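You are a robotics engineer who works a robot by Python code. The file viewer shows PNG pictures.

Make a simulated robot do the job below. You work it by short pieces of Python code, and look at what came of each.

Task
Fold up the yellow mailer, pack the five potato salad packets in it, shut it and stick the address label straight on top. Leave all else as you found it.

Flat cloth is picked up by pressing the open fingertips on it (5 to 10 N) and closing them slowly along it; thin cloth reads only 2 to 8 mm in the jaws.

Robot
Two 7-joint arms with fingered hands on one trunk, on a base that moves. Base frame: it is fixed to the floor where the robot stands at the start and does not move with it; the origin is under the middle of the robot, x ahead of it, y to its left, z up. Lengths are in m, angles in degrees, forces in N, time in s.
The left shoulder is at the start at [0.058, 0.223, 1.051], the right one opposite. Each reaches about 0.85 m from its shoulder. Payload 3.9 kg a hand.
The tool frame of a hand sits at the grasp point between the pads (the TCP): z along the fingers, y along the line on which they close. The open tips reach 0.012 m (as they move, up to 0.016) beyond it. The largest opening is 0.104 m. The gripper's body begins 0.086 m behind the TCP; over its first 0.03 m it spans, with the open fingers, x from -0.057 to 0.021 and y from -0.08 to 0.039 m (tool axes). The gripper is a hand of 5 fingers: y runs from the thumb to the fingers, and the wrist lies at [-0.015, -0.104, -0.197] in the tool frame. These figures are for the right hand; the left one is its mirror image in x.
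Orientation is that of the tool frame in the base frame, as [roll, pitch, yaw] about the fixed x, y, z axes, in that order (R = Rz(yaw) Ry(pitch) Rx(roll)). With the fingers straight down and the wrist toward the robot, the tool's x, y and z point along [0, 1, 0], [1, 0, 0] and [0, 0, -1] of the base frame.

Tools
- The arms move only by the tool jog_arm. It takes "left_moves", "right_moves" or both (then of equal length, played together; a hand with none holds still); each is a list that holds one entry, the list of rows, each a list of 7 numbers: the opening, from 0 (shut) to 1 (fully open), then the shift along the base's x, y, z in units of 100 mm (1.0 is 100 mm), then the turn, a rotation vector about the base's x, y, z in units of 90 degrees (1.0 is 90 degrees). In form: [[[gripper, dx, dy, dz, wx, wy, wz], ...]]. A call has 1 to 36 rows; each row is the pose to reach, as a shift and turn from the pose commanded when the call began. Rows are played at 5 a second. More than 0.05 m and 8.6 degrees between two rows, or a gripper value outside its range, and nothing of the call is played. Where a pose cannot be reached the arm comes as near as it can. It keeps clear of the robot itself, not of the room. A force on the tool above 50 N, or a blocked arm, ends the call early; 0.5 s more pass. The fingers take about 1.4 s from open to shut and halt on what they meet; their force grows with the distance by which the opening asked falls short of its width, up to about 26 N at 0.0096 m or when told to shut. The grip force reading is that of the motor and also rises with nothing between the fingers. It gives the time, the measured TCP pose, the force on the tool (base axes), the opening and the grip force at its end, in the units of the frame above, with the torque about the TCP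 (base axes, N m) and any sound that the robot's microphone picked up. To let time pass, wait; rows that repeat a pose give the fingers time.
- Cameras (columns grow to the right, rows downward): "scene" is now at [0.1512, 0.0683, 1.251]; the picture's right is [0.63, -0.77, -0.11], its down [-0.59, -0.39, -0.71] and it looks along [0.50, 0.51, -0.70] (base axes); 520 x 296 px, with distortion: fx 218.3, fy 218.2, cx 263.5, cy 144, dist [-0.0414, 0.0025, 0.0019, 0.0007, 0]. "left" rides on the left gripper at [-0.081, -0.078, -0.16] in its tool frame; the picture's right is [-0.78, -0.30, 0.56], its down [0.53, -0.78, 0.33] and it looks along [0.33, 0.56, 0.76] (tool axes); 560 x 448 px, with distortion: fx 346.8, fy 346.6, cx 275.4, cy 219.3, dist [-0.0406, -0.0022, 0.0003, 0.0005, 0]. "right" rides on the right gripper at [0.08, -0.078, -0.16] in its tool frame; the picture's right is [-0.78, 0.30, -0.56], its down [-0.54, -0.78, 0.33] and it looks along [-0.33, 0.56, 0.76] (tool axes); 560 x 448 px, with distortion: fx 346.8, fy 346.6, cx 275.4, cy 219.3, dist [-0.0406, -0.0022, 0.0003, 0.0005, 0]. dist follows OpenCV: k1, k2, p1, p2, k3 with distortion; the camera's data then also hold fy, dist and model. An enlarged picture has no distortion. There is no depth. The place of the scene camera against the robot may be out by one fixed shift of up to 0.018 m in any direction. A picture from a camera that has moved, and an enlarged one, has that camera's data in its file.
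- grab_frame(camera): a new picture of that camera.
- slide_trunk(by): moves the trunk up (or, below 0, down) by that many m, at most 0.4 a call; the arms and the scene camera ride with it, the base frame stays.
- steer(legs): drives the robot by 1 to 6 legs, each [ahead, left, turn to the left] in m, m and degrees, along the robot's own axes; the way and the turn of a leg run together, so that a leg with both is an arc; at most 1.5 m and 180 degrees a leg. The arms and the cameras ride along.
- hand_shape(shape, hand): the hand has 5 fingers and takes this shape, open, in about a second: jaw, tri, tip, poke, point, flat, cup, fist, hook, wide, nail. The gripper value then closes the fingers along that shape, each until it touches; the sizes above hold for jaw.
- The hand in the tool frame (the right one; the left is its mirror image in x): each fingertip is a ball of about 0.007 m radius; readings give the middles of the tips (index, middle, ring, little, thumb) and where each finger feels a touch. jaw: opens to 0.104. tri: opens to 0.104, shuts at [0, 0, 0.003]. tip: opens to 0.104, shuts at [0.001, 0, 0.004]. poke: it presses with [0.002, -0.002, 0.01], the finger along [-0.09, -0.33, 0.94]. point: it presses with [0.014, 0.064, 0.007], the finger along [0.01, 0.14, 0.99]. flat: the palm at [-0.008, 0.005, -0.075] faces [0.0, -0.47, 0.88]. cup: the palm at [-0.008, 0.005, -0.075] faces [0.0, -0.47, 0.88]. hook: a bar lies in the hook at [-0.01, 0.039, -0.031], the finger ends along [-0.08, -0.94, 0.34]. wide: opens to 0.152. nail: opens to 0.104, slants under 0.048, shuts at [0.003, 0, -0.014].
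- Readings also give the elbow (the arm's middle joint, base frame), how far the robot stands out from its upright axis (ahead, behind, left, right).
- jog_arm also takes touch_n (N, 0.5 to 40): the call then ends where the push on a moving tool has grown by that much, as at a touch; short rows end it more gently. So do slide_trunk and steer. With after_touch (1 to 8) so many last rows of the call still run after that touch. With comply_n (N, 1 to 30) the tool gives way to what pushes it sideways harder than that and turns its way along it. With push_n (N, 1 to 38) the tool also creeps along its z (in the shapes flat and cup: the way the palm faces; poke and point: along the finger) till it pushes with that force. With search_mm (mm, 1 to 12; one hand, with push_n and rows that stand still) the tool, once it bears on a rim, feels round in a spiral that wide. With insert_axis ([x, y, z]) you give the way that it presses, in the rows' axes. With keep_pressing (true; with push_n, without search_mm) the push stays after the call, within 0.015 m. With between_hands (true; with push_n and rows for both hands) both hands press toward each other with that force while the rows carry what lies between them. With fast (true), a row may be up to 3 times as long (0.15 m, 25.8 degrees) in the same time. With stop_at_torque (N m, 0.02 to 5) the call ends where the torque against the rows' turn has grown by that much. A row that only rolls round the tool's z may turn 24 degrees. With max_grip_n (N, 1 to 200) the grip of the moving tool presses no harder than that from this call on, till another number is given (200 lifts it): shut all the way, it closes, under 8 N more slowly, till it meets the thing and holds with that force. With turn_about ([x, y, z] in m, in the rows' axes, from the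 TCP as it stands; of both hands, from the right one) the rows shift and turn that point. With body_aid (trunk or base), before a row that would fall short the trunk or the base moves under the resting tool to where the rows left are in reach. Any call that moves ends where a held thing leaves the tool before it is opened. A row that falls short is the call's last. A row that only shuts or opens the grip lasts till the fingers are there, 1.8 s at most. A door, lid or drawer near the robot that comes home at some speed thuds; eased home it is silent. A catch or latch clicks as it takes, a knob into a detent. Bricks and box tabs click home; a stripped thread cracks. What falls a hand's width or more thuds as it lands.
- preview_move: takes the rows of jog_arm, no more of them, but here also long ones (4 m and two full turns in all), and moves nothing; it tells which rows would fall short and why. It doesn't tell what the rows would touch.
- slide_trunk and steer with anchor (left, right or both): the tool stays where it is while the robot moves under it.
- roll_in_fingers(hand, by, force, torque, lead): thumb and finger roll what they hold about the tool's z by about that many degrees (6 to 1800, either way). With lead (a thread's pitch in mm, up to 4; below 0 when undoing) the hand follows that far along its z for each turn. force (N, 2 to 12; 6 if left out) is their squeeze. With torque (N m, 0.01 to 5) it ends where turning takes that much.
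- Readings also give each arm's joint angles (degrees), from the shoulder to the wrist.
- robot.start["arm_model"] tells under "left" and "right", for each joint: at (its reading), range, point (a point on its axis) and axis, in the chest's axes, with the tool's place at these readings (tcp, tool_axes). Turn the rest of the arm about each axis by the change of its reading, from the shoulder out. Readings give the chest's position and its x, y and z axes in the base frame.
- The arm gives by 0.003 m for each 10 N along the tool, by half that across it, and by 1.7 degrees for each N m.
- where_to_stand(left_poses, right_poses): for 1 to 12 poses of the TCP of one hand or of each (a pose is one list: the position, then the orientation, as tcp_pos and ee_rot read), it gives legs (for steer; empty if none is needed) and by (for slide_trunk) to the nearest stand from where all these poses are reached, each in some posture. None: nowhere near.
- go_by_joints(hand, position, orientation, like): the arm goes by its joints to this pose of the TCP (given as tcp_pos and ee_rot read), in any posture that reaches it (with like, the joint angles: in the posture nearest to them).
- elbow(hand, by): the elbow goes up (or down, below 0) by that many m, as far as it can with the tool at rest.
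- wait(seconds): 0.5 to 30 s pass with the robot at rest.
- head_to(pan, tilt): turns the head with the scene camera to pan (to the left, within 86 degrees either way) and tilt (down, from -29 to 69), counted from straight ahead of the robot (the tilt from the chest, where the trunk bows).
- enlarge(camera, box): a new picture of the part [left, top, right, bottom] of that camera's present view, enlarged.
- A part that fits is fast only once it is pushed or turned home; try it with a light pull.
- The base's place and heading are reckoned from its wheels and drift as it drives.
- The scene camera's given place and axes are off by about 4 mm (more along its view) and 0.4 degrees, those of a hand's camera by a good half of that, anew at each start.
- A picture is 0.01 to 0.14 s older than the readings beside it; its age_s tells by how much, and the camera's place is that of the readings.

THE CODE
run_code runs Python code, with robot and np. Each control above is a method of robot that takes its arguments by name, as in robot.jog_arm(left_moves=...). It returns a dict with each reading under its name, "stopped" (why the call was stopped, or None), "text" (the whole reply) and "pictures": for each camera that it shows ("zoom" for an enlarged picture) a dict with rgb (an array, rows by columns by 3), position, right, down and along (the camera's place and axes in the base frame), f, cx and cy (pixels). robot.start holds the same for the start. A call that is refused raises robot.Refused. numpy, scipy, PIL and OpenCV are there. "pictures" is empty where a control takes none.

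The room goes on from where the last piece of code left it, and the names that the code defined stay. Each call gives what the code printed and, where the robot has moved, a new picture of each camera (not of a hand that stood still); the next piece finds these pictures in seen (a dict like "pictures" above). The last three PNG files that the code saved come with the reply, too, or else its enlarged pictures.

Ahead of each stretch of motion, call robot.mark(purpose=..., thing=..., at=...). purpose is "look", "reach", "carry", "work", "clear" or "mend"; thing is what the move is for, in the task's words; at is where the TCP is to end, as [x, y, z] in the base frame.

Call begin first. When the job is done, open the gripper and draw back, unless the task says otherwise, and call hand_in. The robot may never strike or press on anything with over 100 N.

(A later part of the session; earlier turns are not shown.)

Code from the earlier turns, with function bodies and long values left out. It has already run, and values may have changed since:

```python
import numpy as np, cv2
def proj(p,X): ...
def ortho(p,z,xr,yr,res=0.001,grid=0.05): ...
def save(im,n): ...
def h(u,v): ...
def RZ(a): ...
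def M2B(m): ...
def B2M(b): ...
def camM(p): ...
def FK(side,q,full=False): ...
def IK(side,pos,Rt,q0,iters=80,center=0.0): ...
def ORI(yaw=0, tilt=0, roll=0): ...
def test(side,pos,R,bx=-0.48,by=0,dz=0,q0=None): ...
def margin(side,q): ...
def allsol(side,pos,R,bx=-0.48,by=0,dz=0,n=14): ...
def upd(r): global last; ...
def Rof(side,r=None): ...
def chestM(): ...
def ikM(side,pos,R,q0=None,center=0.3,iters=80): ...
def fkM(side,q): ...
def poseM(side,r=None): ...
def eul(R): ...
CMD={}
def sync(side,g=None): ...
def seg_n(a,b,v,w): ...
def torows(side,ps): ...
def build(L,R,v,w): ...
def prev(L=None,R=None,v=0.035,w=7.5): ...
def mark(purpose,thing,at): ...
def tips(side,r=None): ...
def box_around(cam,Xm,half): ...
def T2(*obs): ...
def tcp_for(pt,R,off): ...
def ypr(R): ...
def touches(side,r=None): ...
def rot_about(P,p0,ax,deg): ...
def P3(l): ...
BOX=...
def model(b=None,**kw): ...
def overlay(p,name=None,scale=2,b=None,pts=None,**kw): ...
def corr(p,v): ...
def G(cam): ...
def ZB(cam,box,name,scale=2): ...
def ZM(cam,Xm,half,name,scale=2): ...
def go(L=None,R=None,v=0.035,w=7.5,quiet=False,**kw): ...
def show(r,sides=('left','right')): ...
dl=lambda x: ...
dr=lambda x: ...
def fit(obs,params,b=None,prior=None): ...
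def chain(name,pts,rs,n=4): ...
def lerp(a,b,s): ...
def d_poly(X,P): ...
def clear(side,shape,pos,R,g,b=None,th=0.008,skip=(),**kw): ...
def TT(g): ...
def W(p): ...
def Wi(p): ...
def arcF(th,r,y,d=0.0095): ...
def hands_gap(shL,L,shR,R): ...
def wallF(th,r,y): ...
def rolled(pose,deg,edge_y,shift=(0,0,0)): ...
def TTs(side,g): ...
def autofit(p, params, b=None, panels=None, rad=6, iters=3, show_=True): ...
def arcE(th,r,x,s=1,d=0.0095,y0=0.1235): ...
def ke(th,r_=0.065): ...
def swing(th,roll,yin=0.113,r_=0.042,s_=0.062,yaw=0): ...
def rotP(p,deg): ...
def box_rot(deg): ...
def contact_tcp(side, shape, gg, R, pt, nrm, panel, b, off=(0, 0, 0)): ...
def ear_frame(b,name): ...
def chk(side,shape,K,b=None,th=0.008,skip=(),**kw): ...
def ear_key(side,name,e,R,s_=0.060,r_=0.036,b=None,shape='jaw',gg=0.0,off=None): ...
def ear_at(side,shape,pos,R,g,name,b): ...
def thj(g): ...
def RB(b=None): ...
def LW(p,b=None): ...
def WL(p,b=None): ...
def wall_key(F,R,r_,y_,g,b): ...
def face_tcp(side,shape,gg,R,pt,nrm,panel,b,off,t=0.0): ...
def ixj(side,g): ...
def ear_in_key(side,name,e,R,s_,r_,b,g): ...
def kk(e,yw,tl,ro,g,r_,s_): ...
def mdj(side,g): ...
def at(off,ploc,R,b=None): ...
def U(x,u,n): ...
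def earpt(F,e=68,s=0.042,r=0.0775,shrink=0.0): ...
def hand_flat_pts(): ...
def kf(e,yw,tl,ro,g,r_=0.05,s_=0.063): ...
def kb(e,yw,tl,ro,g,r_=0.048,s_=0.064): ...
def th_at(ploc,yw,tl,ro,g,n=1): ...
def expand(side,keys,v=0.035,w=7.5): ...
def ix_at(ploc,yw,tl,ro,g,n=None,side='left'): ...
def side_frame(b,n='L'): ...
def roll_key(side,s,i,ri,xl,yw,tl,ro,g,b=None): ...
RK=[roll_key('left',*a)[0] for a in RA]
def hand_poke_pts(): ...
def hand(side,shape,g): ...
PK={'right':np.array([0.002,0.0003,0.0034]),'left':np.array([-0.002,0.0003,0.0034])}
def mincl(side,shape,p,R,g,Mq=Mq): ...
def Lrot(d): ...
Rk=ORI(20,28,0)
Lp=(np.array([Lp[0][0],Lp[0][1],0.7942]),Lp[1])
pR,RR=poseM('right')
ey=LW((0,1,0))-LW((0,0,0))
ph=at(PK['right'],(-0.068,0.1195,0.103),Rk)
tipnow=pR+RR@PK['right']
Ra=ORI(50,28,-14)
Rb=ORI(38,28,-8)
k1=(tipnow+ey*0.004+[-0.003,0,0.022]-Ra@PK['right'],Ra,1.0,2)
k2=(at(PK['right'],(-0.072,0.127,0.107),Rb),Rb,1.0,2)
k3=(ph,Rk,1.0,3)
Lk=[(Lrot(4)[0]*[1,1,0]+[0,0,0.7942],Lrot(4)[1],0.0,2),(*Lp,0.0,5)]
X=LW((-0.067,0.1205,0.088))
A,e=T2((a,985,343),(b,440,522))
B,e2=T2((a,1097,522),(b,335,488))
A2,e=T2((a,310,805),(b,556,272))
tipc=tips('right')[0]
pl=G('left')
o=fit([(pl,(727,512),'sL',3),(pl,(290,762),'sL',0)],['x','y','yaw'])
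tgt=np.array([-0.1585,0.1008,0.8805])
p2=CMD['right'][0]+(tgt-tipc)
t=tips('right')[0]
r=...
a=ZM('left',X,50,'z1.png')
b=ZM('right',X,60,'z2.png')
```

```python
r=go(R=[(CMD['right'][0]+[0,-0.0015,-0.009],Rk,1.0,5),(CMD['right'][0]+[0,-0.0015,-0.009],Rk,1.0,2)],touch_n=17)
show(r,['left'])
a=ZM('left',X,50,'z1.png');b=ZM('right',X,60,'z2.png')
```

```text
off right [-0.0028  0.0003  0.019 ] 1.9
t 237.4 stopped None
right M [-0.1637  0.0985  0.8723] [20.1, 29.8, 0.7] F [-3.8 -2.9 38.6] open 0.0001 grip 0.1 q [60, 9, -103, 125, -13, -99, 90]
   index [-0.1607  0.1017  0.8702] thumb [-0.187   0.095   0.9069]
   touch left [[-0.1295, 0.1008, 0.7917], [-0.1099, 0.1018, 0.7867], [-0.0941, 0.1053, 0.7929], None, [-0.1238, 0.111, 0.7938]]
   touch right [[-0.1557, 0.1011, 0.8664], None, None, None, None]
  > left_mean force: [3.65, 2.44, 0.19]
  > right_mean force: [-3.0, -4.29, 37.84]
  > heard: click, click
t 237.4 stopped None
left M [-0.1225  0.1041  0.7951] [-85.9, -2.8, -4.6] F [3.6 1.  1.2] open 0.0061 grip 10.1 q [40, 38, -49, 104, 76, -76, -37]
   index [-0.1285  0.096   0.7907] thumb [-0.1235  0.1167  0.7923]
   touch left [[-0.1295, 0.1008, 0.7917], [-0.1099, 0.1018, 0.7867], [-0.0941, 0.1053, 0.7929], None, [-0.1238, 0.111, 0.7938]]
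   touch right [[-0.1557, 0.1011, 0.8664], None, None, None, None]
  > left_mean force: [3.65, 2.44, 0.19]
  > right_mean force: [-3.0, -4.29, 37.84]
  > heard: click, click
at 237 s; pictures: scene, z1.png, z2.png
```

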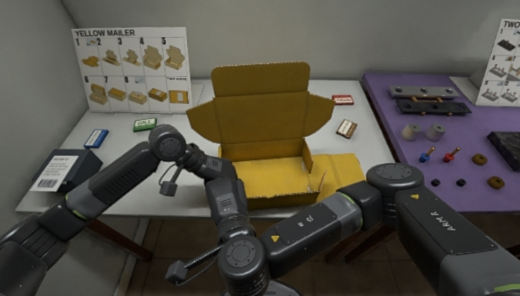

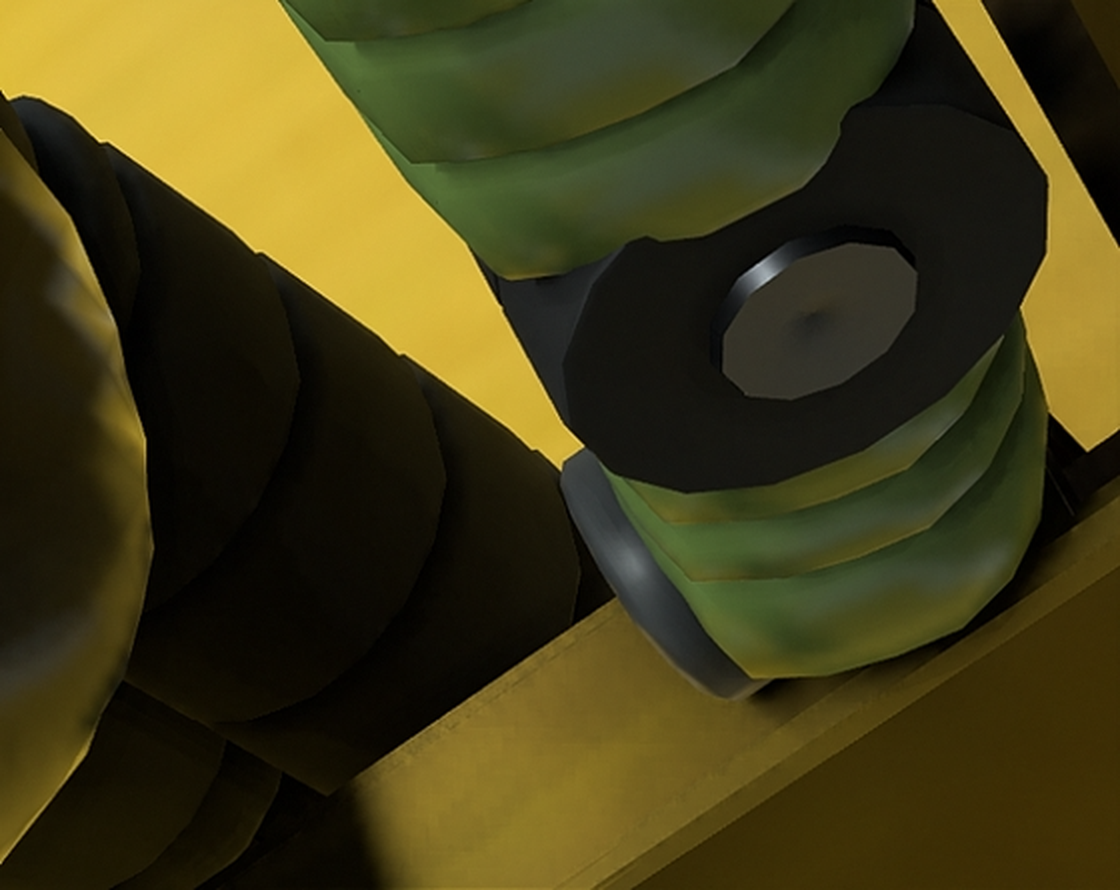

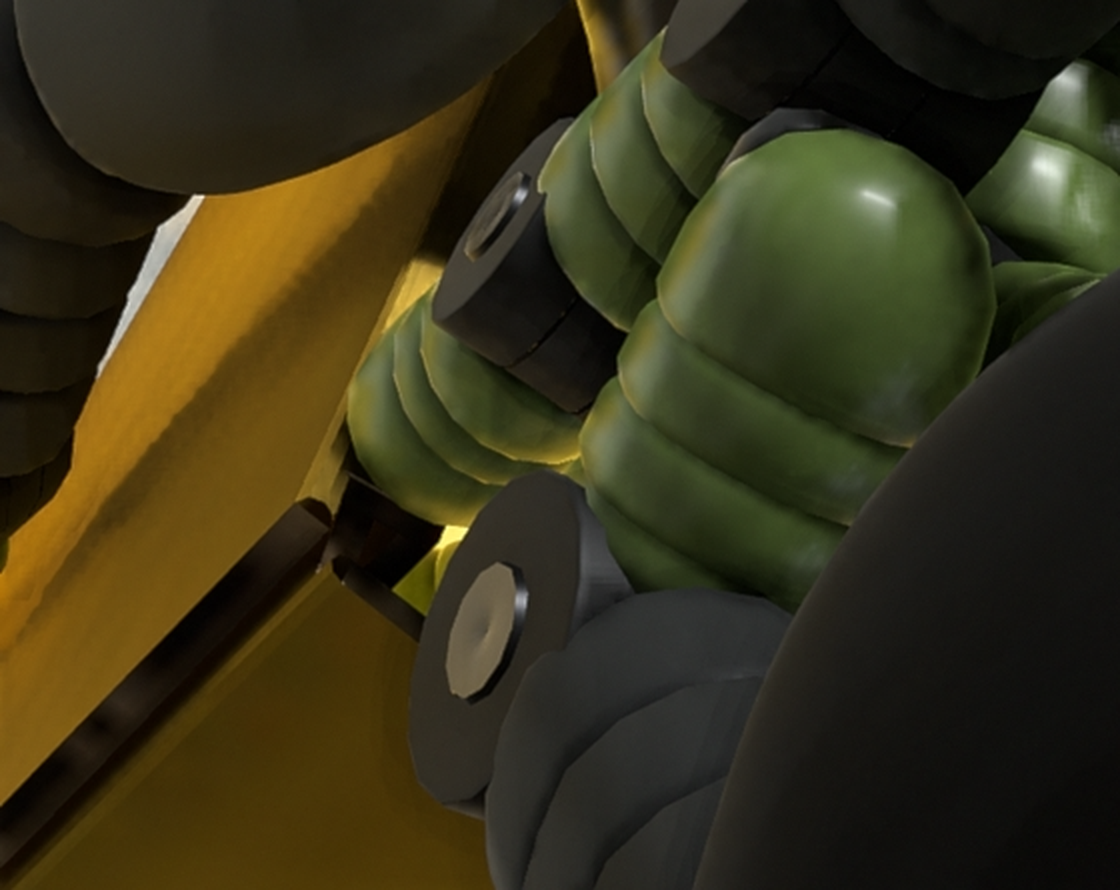

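```python
print(RK if not isinstance(RK,np.ndarray) else 'arr')
for nm in['R3','KK','K2']:
    try:
        v=globals()[nm];print(nm,[x if not isinstance(x[0],np.ndarray) else (x[0].round(3).tolist(),np.round(ypr(x[1])).tolist(),x[2:]) for x in v])
    except Exception as e:print(nm,e)
pL,RL=poseM('left');lp=WL(pL);print('left tcp local',lp)
for bx,by,yw in[(-0.105,0.0,-8),(-0.11,0.0,-6),(-0.10,0.0,-12)]:
    b={**BOX,'x':bx,'y':by,'yaw':yw,'eFR':90,'eBR':90}
    for ky in[(0,0,.040,-.062,24,50,0,1),(0,0,.040,-.062,10,50,0,1),(0,0,.045,-.058,24,50,0,1)]:
        k,who,bb,d=roll_key('right',*ky,b=b)
        print((bx,by,yw),ky,k[0].round(3),who,clear('right','jaw',*k,b=bb,th=0.012))
```

```text
[(array([-0.18780918,  0.22041553,  0.87267232]), array([[ 0.92914246,  0.24465566,  0.27719649],
       [ 0.36599895, -0.71477905, -0.59593262],
       [ 0.05233596,  0.65515992, -0.75367528]]), 1), (array([-0.17709357,  0.18658542,  0.88768887]), array([[ 0.97753766,  0.11808459,  0.17457422],
       [ 0.19888228, -0.79097223, -0.57862662],
       [ 0.06975647,  0.60034903, -0.79669007]]), 1), (array([-0.16885494,  0.14494091,  0.89204773]), array([[ 0.99448889,  0.02968574,  0.10055147],
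       [ 0.07826797, -0.84833411, -0.52364431],
       [ 0.06975647,  0.52862841, -0.84598229]]), 0.95), (array([-0.16420221,  0.11289286,  0.88338273]), array([[ 0.99752607, -0.02157031,  0.06690642],
       [ 0.00870528, -0.90653054, -0.42205047],
       [ 0.06975647,  0.42158878, -0.90410007]]), 0.9), (array([-0.16229912,  0.09837781,  0.87027406]), array([[ 0.99859151, -0.02281368,  0.04790128],
       [-0.00871458, -0.96109921, -0.27606588],
       [ 0.05233596,  0.2752596 , -0.95994432]]), 0.8), (array([-0.16184685,  0.09131775,  0.84954835]), array([[ 0.99935277, -0.01291451,  0.03357455],
       [-0.00872122, -0.99247124, -0.12216698],
       [ 0.0348995 ,  0.1217951 , -0.99194152]]), 0.58), (array([-0.16089394,  0.09709497,  0.83278707]), array([[ 9.99809624e-01, -8.72653550e-03,  1.74517419e-02],
       [-8.72520640e-03, -9.99961923e-01, -1.52299044e-04],
       [ 1.74524064e-02,  0.00000000e+00, -9.99847695e-01]]), 0.36), (array([-0.16082381,  0.1058523 ,  0.82590632]), array([[ 0.99980962, -0.00811216,  0.01774566],
       [-0.00872521, -0.99935809,  0.03474596],
       [ 0.01745241, -0.03489418, -0.99923861]]), 0.12)]
R3 [array([-0.93002787,  0.26309569, -0.25657127]), array([0.0813669 , 0.82826961, 0.55439055]), array([ 0.35836795,  0.49472225, -0.7917211 ])]
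KK [((array([-0.15160209,  0.03402368,  0.84879294]), array([[ 0.9864998 ,  0.10569099,  0.12509021],
       [ 0.13864351, -0.94554919, -0.2944736 ],
       [ 0.08715574,  0.30784109, -0.94743746]]), 0.68, 1), 'thtip', {'x': -0.1285, 'y': -0.016, 'yaw': 0.3, 'z': 0.783, 'pitch': 0.0, 'roll': 0.0, 'F': 91, 'B': 91.3, 'eFL': 130, 'eFR': 63.7347, 'eBL': 62, 'eBR': 102, 'sL': 0, 'sR': 0, 'iL': 0, 'iR': 0, 'lid': 0, 'dL': 0, 'dR': 0, 'tuck': 0}), ((array([-0.14477323,  0.05449938,  0.84843123]), array([[ 0.97941287,  0.05287749,  0.19481888],
       [ 0.10294044, -0.96099895, -0.25667935],
       [ 0.17364818,  0.27144981, -0.94665797]]), 0.78, 1), 'thtip', {'x': -0.1285, 'y': -0.016, 'yaw': 0.3, 'z': 0.783, 'pitch': 0.0, 'roll': 0.0, 'F': 91, 'B': 91.3, 'eFL': 105, 'eFR': 63.7347, 'eBL': 62, 'eBR': 102, 'sL': 0, 'sR': 0, 'iL': 0, 'iR': 0, 'lid': 0, 'dL': 0, 'dR': 0, 'tuck': 0}), ((array([-0.15029931,  0.07764103,  0.84841898]), array([[ 9.63572880e-01,  5.55459124e-04,  2.67445316e-01],
       [ 6.73795795e-02, -9.68245677e-01, -2.40749456e-01],
       [ 2.58819045e-01,  2.50000000e-01, -9.33012702e-01]]), 0.86, 1), 'thtip', {'x': -0.1285, 'y': -0.016, 'yaw': 0.3, 'z': 0.783, 'pitch': 0.0, 'roll': 0.0, 'F': 91, 'B': 91.3, 'eFL': 80, 'eFR': 63.7347, 'eBL': 62, 'eBR': 102, 'sL': 0, 'sR': 0, 'iL': 0, 'iR': 0, 'lid': 0, 'dL': 0, 'dR': 0, 'tuck': 0}), ((array([-0.14487244,  0.10318484,  0.84850992]), array([[ 0.93912019, -0.04882892,  0.34010148],
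       [ 0.0327948 , -0.97259231, -0.23019275],
       [ 0.34202014,  0.22733222, -0.91177973]]), 0.9, 1), '', {'x': -0.0745, 'y': -0.0115, 'yaw': 6.0, 'z': 0.783, 'pitch': 0.0, 'roll': 0.0, 'F': 89.5, 'B': 84, 'eFL': 90, 'eFR': 60, 'eBL': 90, 'eBR': 78, 'sL': 90, 'sR': 0, 'iL': 178, 'iR': 0, 'lid': 0, 'dL': 0, 'dR': 0, 'tuck': 0}), ((array([-0.12373359,  0.11446323,  0.84910618]), array([[ 9.13545458e-01, -9.83984997e-02,  3.94654826e-01],
       [ 2.02847840e-16, -9.70295726e-01, -2.41921896e-01],
       [ 4.06736643e-01,  2.21006649e-01, -8.86409253e-01]]), 0.9, 1), '', {'x': -0.0745, 'y': -0.0115, 'yaw': 6.0, 'z': 0.783, 'pitch': 0.0, 'roll': 0.0, 'F': 89.5, 'B': 84, 'eFL': 90, 'eFR': 60, 'eBL': 90, 'eBR': 78, 'sL': 90, 'sR': 0, 'iL': 178, 'iR': 0, 'lid': 0, 'dL': 0, 'dR': 0, 'tuck': 0}), ((array([-0.10094749,  0.10394662,  0.85005607]), array([[ 0.89865716, -0.12296942,  0.42106275],
       [-0.01568612, -0.96829709, -0.24930842],
       [ 0.43837115,  0.21743796, -0.87209602]]), 0.9, 1), 'th0', {'x': -0.1285, 'y': -0.016, 'yaw': 0.3, 'z': 0.783, 'pitch': 0.0, 'roll': 0.0, 'F': 91, 'B': 91.3, 'eFL': 88, 'eFR': 63.7347, 'eBL': 54, 'eBR': 102, 'sL': 0, 'sR': 0, 'iL': 0, 'iR': 0, 'lid': 0, 'dL': 0, 'dR': 0, 'tuck': 0})]
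K2 matmul: Input operand 0 does not have enough dimensions (has 0, gufunc core with signature (n?,k),(k,m?)->(n?,m?) requires 1)
left tcp local [-0.03565176  0.11998405  0.0121    ]
(-0.105, 0.0, -8) (0, 0, 0.04, -0.062, 24, 50, 0, 1) [-0.239 -0.263  0.715] r1 {'iR': ('r1', 2), 'table': ('rtip', 11)}
(-0.105, 0.0, -8) (0, 0, 0.04, -0.062, 10, 50, 0, 1) [-0.242 -0.253  0.718] r1 {'iR': ('r1', 1)}
(-0.105, 0.0, -8) (0, 0, 0.045, -0.058, 24, 50, 0, 1) [-0.236 -0.268  0.716] m1 {'iR': ('m1', 1), 'table': ('rtip', 8)}
(-0.11, 0.0, -6) (0, 0, 0.04, -0.062, 24, 50, 0, 1) [-0.235 -0.267  0.715] r1 {'iR': ('r1', 2), 'table': ('rtip', 6)}
(-0.11, 0.0, -6) (0, 0, 0.04, -0.062, 10, 50, 0, 1) [-0.238 -0.258  0.718] r1 {'iR': ('r1', 1)}
(-0.11, 0.0, -6) (0, 0, 0.045, -0.058, 24, 50, 0, 1) [-0.231 -0.273  0.716] m1 {'iR': ('m1', 1), 'table': ('rtip', 3)}
(-0.1, 0.0, -12) (0, 0, 0.04, -0.062, 24, 50, 0, 1) [-0.252 -0.253  0.715] r1 {'iR': ('r1', 2)}
(-0.1, 0.0, -12) (0, 0, 0.04, -0.062, 10, 50, 0, 1) [-0.254 -0.243  0.718] r1 {'iR': ('r1', 1)}
(-0.1, 0.0, -12) (0, 0, 0.045, -0.058, 24, 50, 0, 1) [-0.249 -0.259  0.716] m1 {'iR': ('m1', 1)}
at 237 s; pictures: none, as the robot has not moved
```

```python
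BOX.update(iL=180)
bT={**BOX,'x':-0.106,'y':-0.002,'yaw':-8.5}
def earpt(name,ef,r_,z,b=None):
    b=b or BOX;sx=-1 if name[1]=='F' else 1;sy=1 if name[2]=='L' else -1
    wall=b[name[1]];x0=sx*(0.080+z*np.cos(np.radians(wall)))
    return np.array([x0-sx*r_*np.sin(np.radians(ef)),sy*(0.1235+r_*np.cos(np.radians(ef))),z])
Re=ORI(30,25,0)
for e in[60,90,120,150,172]:
    bb={**bT,'eFR':e};p=at(PK['right'],earpt('eFR',e-13,0.045,0.064,bT),Re,bT)
    print(e,p.round(3),clear('right','poke',p,Re,1.0,b=bb,th=0.012))
ph=at(PK['right'],earpt('eFR',36,0.045,0.100,bT),Re,bT)
pR,RR=poseM('right')
up=np.array([pR[0]-0.004,pR[1],pR[2]+0.022])
Rkeys=[(up,Rk,1.0,3),(up*0.6+ph*0.4+[0,0,0.015],ORI(24,27,0),1.0,3),(ph,Re,1.0,5)]
pL,RL=poseM('left');lp=WL(pL)
pLt=LW(lp,bT)+[0,0,0.001];RLt=RZ(np.radians(bT['yaw']-BOX['yaw']))@CMD['left'][1]
Lkeys=[(CMD['left'][0],CMD['left'][1],0.0,4),(pLt,RLt,0.0,7)]
print(pLt,ph)
print(robot.preview_move(**build(Lkeys,Rkeys,0.035,7.5)[1])['text'][:100])
```

```text
60 [-0.176 -0.15   0.85 ] {'eFR': ('ix0', 2)}
90 [-0.163 -0.131  0.85 ] {'eFR': ('ix0', 3)}
120 [-0.16  -0.108  0.85 ] {'front': ('th0', 9), 'eFR': ('ix0', 3)}
150 [-0.169 -0.087  0.85 ] {'front': ('thtip', -5), 'eFR': ('thtip', -4)}
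172 [-0.182 -0.076  0.85 ] {'front': ('thtip', -1), 'eFR': ('thtip', -1)}
[-0.12352539  0.12193579  0.7961    ] [-0.18393997 -0.15469166  0.88595466]
right hand would fall short: row 6, 7, 8, 9, 10, 11 (row 6: joint 4 at its end (1 is at the shoulder
at 237 s; pictures: scene
```

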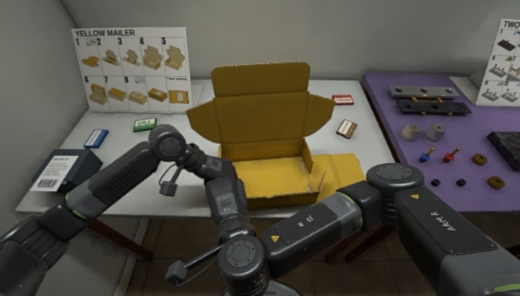

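```python
for ori in[(60,20,0),(75,20,0),(75,15,-10),(60,15,-10),(90,20,0)]:
    Re=ORI(*ori);out=[]
    for e in[49,90,120,150,172]:
        bb={**BOX,'eFR':max(e,60)};p=at(PK['right'],earpt('eFR',e-13,0.045,0.065),Re)
        c=clear('right','poke',p,Re,1.0,b=bb,th=0.010);out.append((e,c))
    ph=at(PK['right'],earpt('eFR',36,0.045,0.100),Re)
    Rkeys=[(up,Rk,1.0,3),(up*0.6+ph*0.4+[0.01,0,0.012],ORI(20+(ori[0]-20)*0.6,24,ori[2]/2),1.0),(ph,Re,1.0)]
    print(ori,out);print('   ',robot.preview_move(**build(None,Rkeys+[(ph-[0,0,0.035],Re,1.0),(p,Re,1.0)],0.035,7.5)[1])['text'][:150].split('\n')[0])
```

```text
(60, 20, 0) [(49, {'eFR': ('ix0', 10)}), (90, {'eFR': ('ix0', 2)}), (120, {'eFR': ('ix0', 3)}), (150, {'front': ('th0', 3), 'eFR': ('ix0', 4)}), (172, {'front': ('thtip', -5), 'eFR': ('thtip', -2)})]
    every row is in reach
(75, 20, 0) [(49, {}), (90, {'eFR': ('ix0', 3)}), (120, {'eFR': ('ix0', 3)}), (150, {'eFR': ('ix0', 4)}), (172, {'front': ('thtip', -1), 'eFR': ('thtip', 2)})]
    every row is in reach
(75, 15, -10) [(49, {'eFR': ('ix0', 9)}), (90, {'eFR': ('ix0', 0)}), (120, {'eFR': ('ix0', 0)}), (150, {'front': ('th0', 9), 'eFR': ('ix0', 1)}), (172, {'front': ('thtip', -1), 'eFR': ('thtip', 2)})]
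    every row is in reach
(60, 15, -10) [(49, {'eFR': ('ix0', 8)}), (90, {'eFR': ('ix0', 0)}), (120, {'eFR': ('ix0', 0)}), (150, {'front': ('thtip', 4), 'eFR': ('ix0', 2)}), (172, {'front': ('thtip', -2), 'eFR': ('thtip', 1)})]
    every row is in reach
(90, 20, 0) [(49, {}), (90, {'eFR': ('ix0', 3)}), (120, {'eFR': ('ix0', 3)}), (150, {'eFR': ('ix0', 4)}), (172, {'front': ('thtip', 7), 'eFR': ('ix0', 4)})]
    every row is in reach
at 237 s; pictures: scene
```

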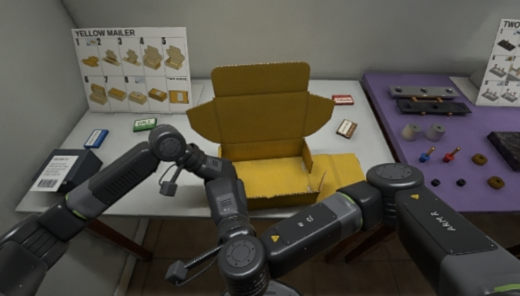

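```python
Re=ORI(88,18,0)
for e in[49,75,90,120,150,172]:
    bb={**BOX,'eFR':max(e,60)};p=at(PK['right'],earpt('eFR',e-13,0.045,0.065),Re)
    print(e,clear('right','poke',p,Re,1.0,b=bb,th=0.010))
ph=at(PK['right'],earpt('eFR',36,0.045,0.098),Re)
Rkeys=[(up,Rk,1.0,3),(up*0.6+ph*0.4+[0.005,0,0.012],ORI(55,23,0),1.0),(ph,Re,1.0)]
pL,RL=poseM('left')
for p,R,g in expand('right',Rkeys,0.04,8.2): print(p.round(3),hands_gap('jaw',(pL,RL,0.06),'poke',(p,R,1.0)),clear('right','poke',p,R,1.0))
rr_=robot.preview_move(**build(None,Rkeys,0.04,8.2)[1])['text'];print(rr_[:80])
if 'every row' in rr_:
    mark('reach','right front ear of the mailer',ph)
    r=go(R=Rkeys,v=0.04,w=8.2)
    zs=ZB('scene',[170,50,390,230],'z3.png');pl=G('left');pr=G('right')
    overlay(zs,'z3.png');overlay(pl,'z1.png');overlay(pr,'z2.png')
```

```text
49 {}
75 {'eFR': ('ix0', 2)}
90 {'eFR': ('ix0', 2)}
120 {'eFR': ('ix0', 3)}
150 {'eFR': ('ix0', 4)}
172 {'front': ('thtip', 6), 'eFR': ('ix0', 4)}
[-0.163  0.098  0.867] ('palm0', 'ix2', 15) {'front': ('ixtip', -2), 'eFL': ('ixtip', -5), 'sL': ('ixtip', -5), 'tL': ('ixtip', -7), 'iL': ('ixtip', -7)}
[-0.165  0.098  0.881] ('palm0', 'ix1', 20) {'front': ('ixtip', 7), 'sL': ('ixtip', 3), 'tL': ('ixtip', 4), 'iL': ('ixtip', 3)}
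[-0.168  0.098  0.894] ('palmtip', 'ixtip', 22) {}
[-0.162  0.076  0.896] ('palmtip', 'ixtip', 18) {}
[-0.156  0.054  0.897] ('palmtip', 'ixtip', 21) {}
[-0.151  0.032  0.899] ('palmtip', 'ixtip', 33) {}
[-0.145  0.01   0.901] ('palmtip', 'ixtip', 51) {}
[-0.14  -0.012  0.902] ('ixbase', 'ixtip', 70) {}
[-0.134 -0.045  0.899] ('ixbase', 'ixtip', 100) {}
[-0.128 -0.078  0.895] ('ixbase', 'ixtip', 132) {}
[-0.122 -0.111  0.891] ('palmtip', 'ix2', 162) {}
[-0.116 -0.144  0.888] ('palmtip', 'ix2', 193) {}
[-0.11  -0.178  0.884] ('ixbase', 'ix2', 224) {}
every row is in reach
right fingertips at the last pose, as now bent (base frame
  off right [-0.0003 -0.0025 -0.0021] 0.4
t 240.7 stopped None
right M [-0.1102 -0.1801  0.882 ] [88.1, 17.9, 0.4] F [ 0.4  0.8 -0.4] open 0.0001 grip 0.1 q [116, 56, -145, 106, -7, 37, 74]
   index [-0.1117 -0.1792  0.8793] thumb [-0.1157 -0.1953  0.9206]
   touch left [[-0.1293, 0.0999, 0.7923], [-0.1102, 0.1018, 0.7877], None, None, [-0.1238, 0.1099, 0.7938]]
at 241 s; pictures: scene, right, z3.png, z1.png, z2.png
```

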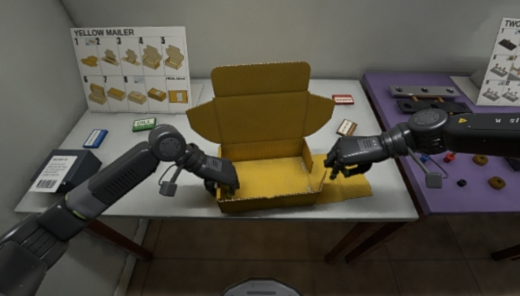

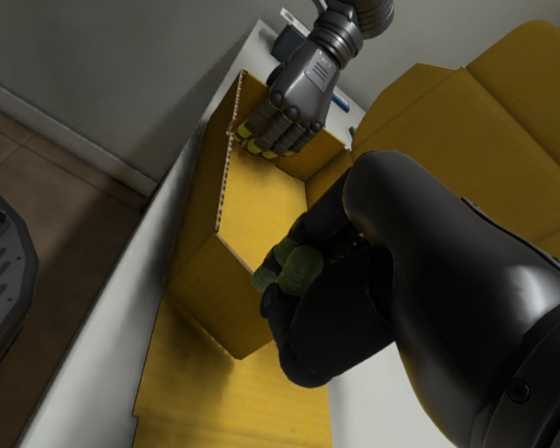

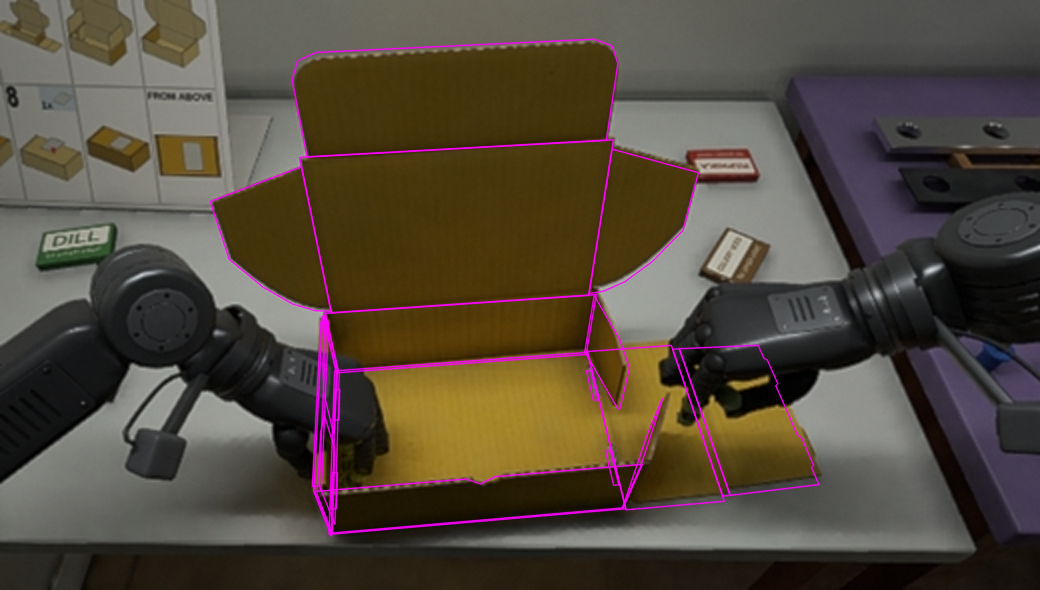

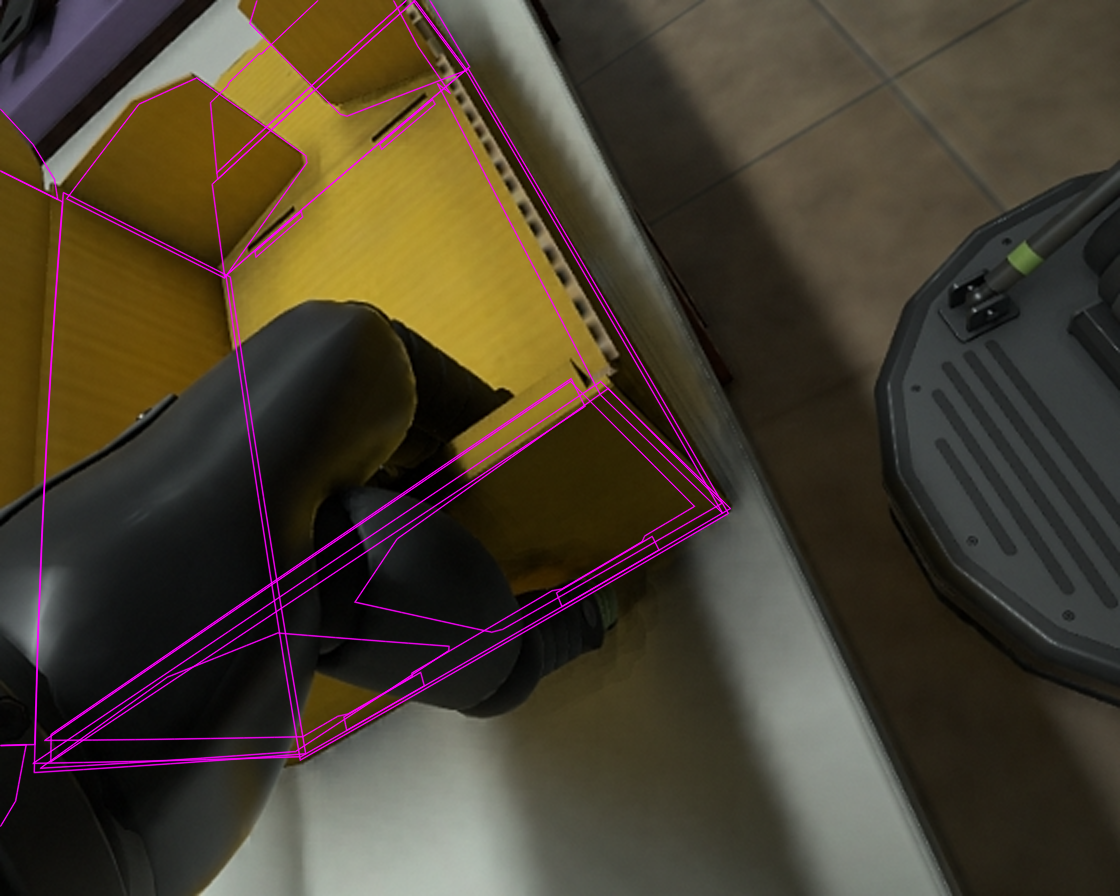

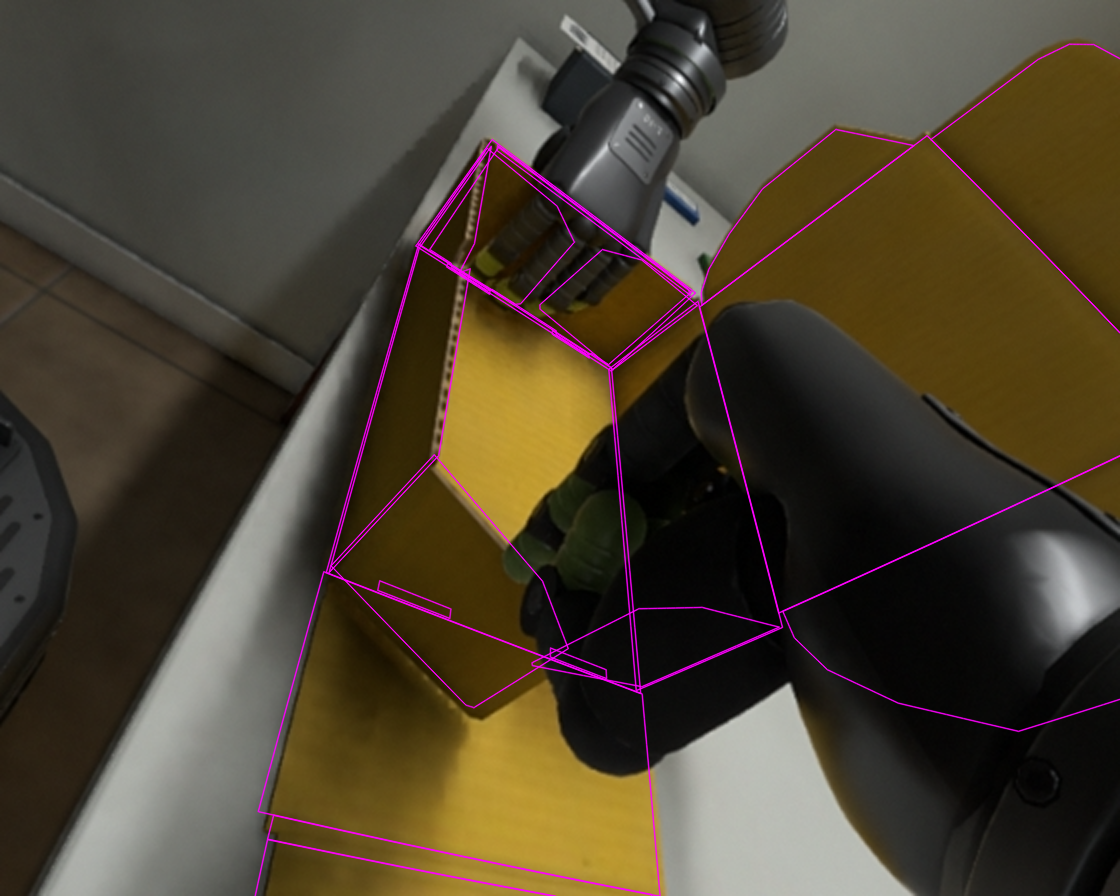

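```python
BOX.update(x=-0.073,y=-0.0135,yaw=6.7,F=87,B=84,eFR=60,eBR=80)
k1=[(at(PK['right'],earpt('eFR',38,0.045,0.066),Re),Re,1.0,2)]
for e in[75,100,125,148,164,174]:
    k1.append((at(PK['right'],earpt('eFR',e-12,0.045,0.065),Re),Re,1.0,1))
    print(e,clear('right','poke',*k1[-1][:3],eFR=e,th=0.008),ear_at('right','poke',*k1[-1][:3],'eFR',BOX))
for ori in[(80,20,-20),(70,22,-18),(60,25,-15),(75,20,-28)]:
    Rb=ORI(*ori);print(ori)
    for ef,z in[(62,0.105),(62,0.062),(85,0.062),(110,0.062),(110,0.105)]:
        p=at(PK['right'],earpt('eBR',ef,0.064,z),Rb)
        print('  ',ef,z,clear('right','poke',p,Rb,1.0,eFR=95,eBR=max(80,ef+9) if z<0.1 else 80,th=0.010))
```

```text
75 {'eFR': ('ix0', 1)} (np.float64(75.0), 'ix0', np.float64(0.077), np.float64(0.045))
100 {'eFR': ('ix0', 1)} (np.float64(99.0), 'ix0', np.float64(0.076), np.float64(0.046))
125 {'eFR': ('ix0', 2)} (np.float64(123.0), 'ix0', np.float64(0.077), np.float64(0.046))
148 {'eFR': ('ix0', 3)} (np.float64(145.0), 'ix0', np.float64(0.077), np.float64(0.046))
164 {'eFR': ('ix0', 4)} (np.float64(160.0), 'ix0', np.float64(0.073), np.float64(0.046))
174 {'front': ('thtip', 5), 'eFR': ('ix0', 4)} (np.float64(170.0), 'ix0', np.float64(0.073), np.float64(0.046))
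(80, 20, -20)
   62 0.105 {}
   62 0.062 {'eBR': ('ix1', 9)}
   85 0.062 {'eBR': ('ix0', 2)}
   110 0.062 {'eBR': ('ixtip', 4)}
   110 0.105 {}
(70, 22, -18)
   62 0.105 {}
   62 0.062 {'eBR': ('ix1', 9)}
   85 0.062 {'eBR': ('ix0', 1)}
   110 0.062 {'eBR': ('ixtip', 4)}
   110 0.105 {}
(60, 25, -15)
   62 0.105 {}
   62 0.062 {'eBR': ('ix1', 9)}
   85 0.062 {'eBR': ('ix0', 1)}
   110 0.062 {'eBR': ('ixtip', 4)}
   110 0.105 {}
(75, 20, -28)
   62 0.105 {}
   62 0.062 {'eBR': ('ix1', 7)}
   85 0.062 {'eBR': ('ix0', 0)}
   110 0.062 {'eBR': ('ixtip', 4)}
   110 0.105 {}
at 241 s; pictures: none, as the robot has not moved
```

```python
def fk(name,ef,r_,z,R,n=None):
    k=(at(PK['right'],earpt(name,ef,r_,z),R),R,1.0);return k+(n,) if n else k
Rb=ORI(80,20,-18)
k1=[fk('eFR',40,0.045,0.066,Re,2)]+[fk('eFR',ef,0.045,0.065,Re,1) for ef in(60,82,104,125,143,157,166,166)]
k1+=[fk('eFR',150,0.045,0.102,Re,2)]
k2=[fk('eBR',62,0.064,0.104,Rb,4),fk('eBR',64,0.064,0.063,Rb,2),fk('eBR',82,0.064,0.062,Rb,1),fk('eBR',100,0.064,0.062,Rb,1),fk('eBR',114,0.064,0.062,Rb,1),fk('eBR',114,0.064,0.062,Rb,1),fk('eBR',104,0.068,0.105,Rb,2)]
Rn=ORI(72,30,-6);pn=np.array([-0.15,-0.24,0.915])
k2+=[(pn,Rn,1.0,4)]
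rr_=robot.preview_move(**build(None,k1+k2,0.04,8.2)[1])['text'];print(rr_[:80])
if 'every row' in rr_:
    mark('work','right ears of the mailer: fold them in',pn)
    r=go(R=k1+k2,v=0.04,w=8.2)
    zs=ZB('scene',[170,50,390,230],'z3.png');pl=ZB('left',[10,0,270,208],'z1.png')
    overlay(zs,'z3.png',eFR=95,eBR=95);overlay(pl,'z1.png',eFR=95,eBR=95)
```

```text
every row is in reach
right fingertips at the last pose, as now bent (base frame
  off right [-0.0009  0.0012  0.0017] 0.5
t 247.5 stopped None
right M [-0.1509 -0.2388  0.9167] [71.7, 30.3, -6.3] F [-0.5  0.9 -0.2] open 0.0001 grip 0.0 q [102, 90, -123, 119, -22, 35, 78]
   index [-0.1536 -0.2364  0.9143] thumb [-0.1667 -0.2582  0.9503]
   touch left [[-0.1301, 0.0987, 0.7931], [-0.1122, 0.099, 0.7885], [-0.0963, 0.1016, 0.7929], [-0.0807, 0.1029, 0.8038], [-0.126, 0.1081, 0.793]]
at 247 s; pictures: scene, right, z3.png, z1.png
```

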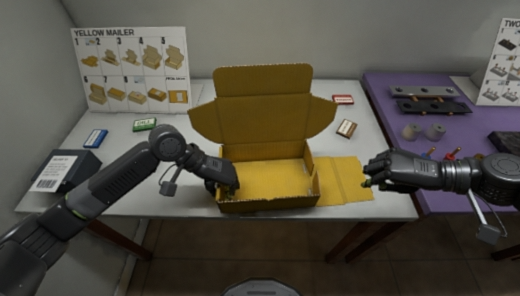

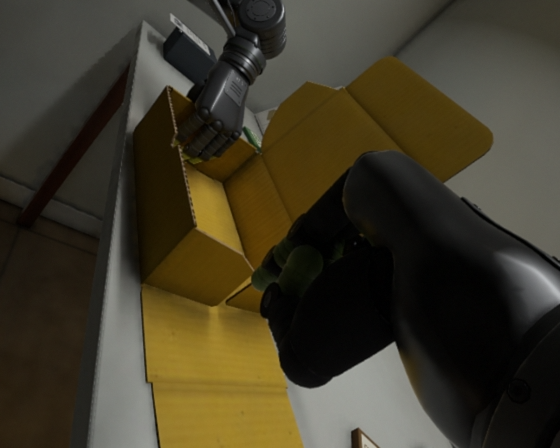

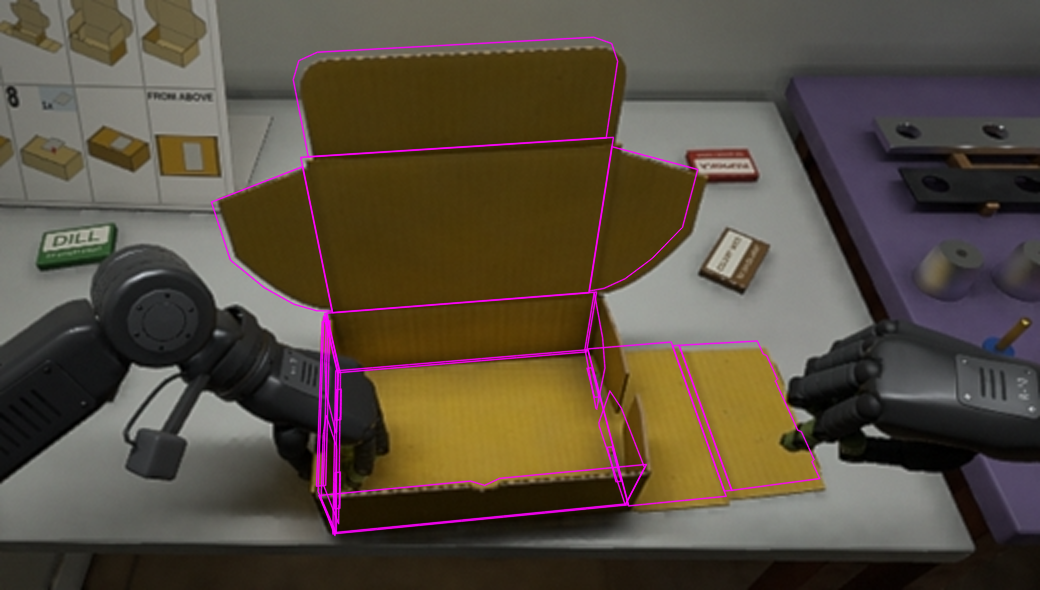

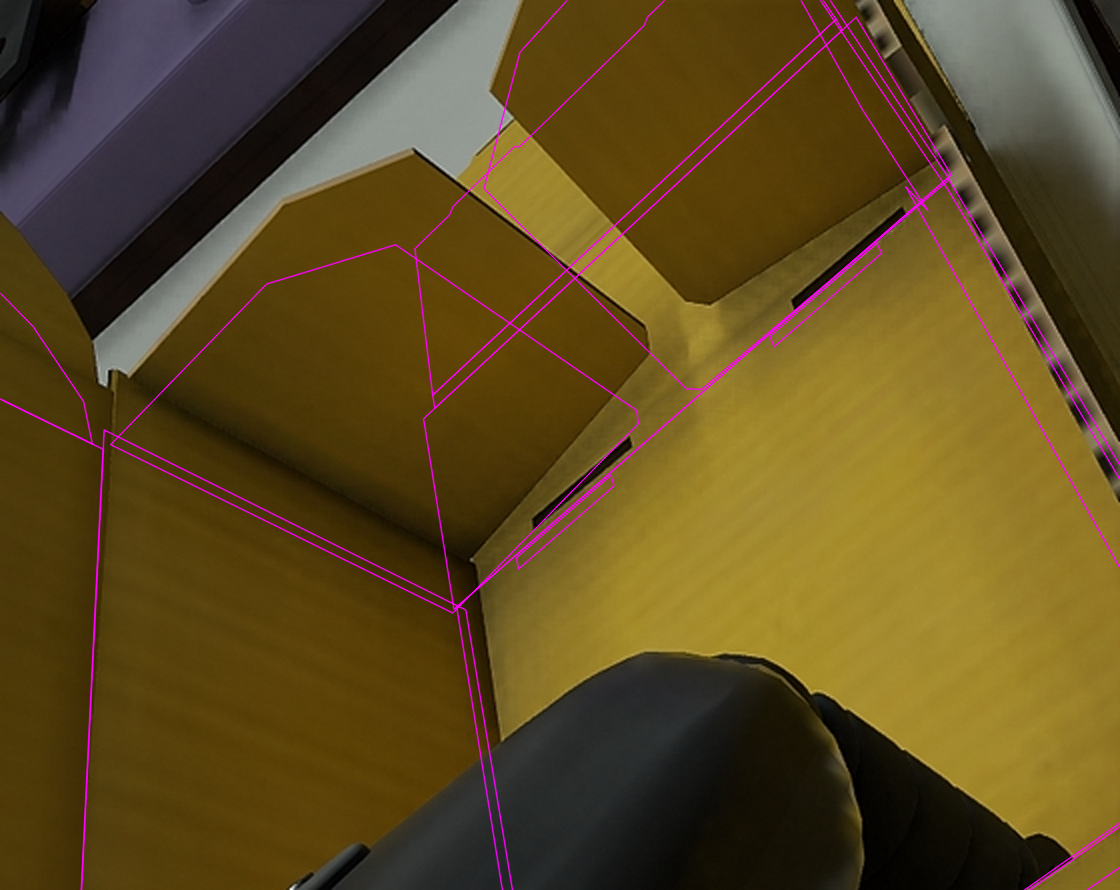

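```python
pr=G('right')
obs=[(pl,(535,529),'slotBR',1),(pl,(632,446),'slotBR',0),(pl,(795,311),'slotFR',0),(pl,(906,215),'slotFR',1),(pl,(472,560),'bottom',1),
     (pl,(112,372),'back',2),(pl,(414,150),'eBR',3),(pl,(283,204),'eBR',4),(pl,(650,352),'eBR',1),(pl,(710,303),'eFR',1),(pl,(490,92),'eFR',3),
     (pr,(388,456),'front',5),(pr,(284,570),'bottom',2),(pr,(336,174),'front',1),(pr,(266,268),'bottom',3),(pr,(432,612),'eFR',1),(pr,(298,763),'sR',2)]
o=fit(obs,['x','y','yaw','B','F','eBR','eFR'])
b2={**BOX,**o};m=model(b2)
for n in('eFR','eBR'):print(n,WL(m[n][1],b2).round(4),WL(m[n][2],b2).round(4))
overlay(pr,'z2.png',b=b2);overlay(pl,'z1.png',b=b2)
```

```text
{'x': -0.0753, 'y': -0.0202, 'yaw': 4.2541, 'B': 83.7111, 'F': 85.2516, 'eBR': 82.0964, 'eFR': 82.2699} res [ 0.7 -1.1  0.1  0.6 -0.4  0.7 -1.1  3.1  1.4  1.3  8.3  3.4 -1.4  4.
  2.5  1.1 -2.2 -3.9 -3.3  1.7  4.2 -1.  -0.1  1.  -0.3  2.9 -0.1  2.7
  2.3  1.7 -3.1  0.6 -3.2  3.9]
eFR [-0.0083 -0.132   0.0083] [-0.0061 -0.1324  0.011 ]
eBR [ 0.0087 -0.1323  0.0103] [ 0.0065 -0.1326  0.013 ]
at 247 s; pictures: z2.png, z1.png
```

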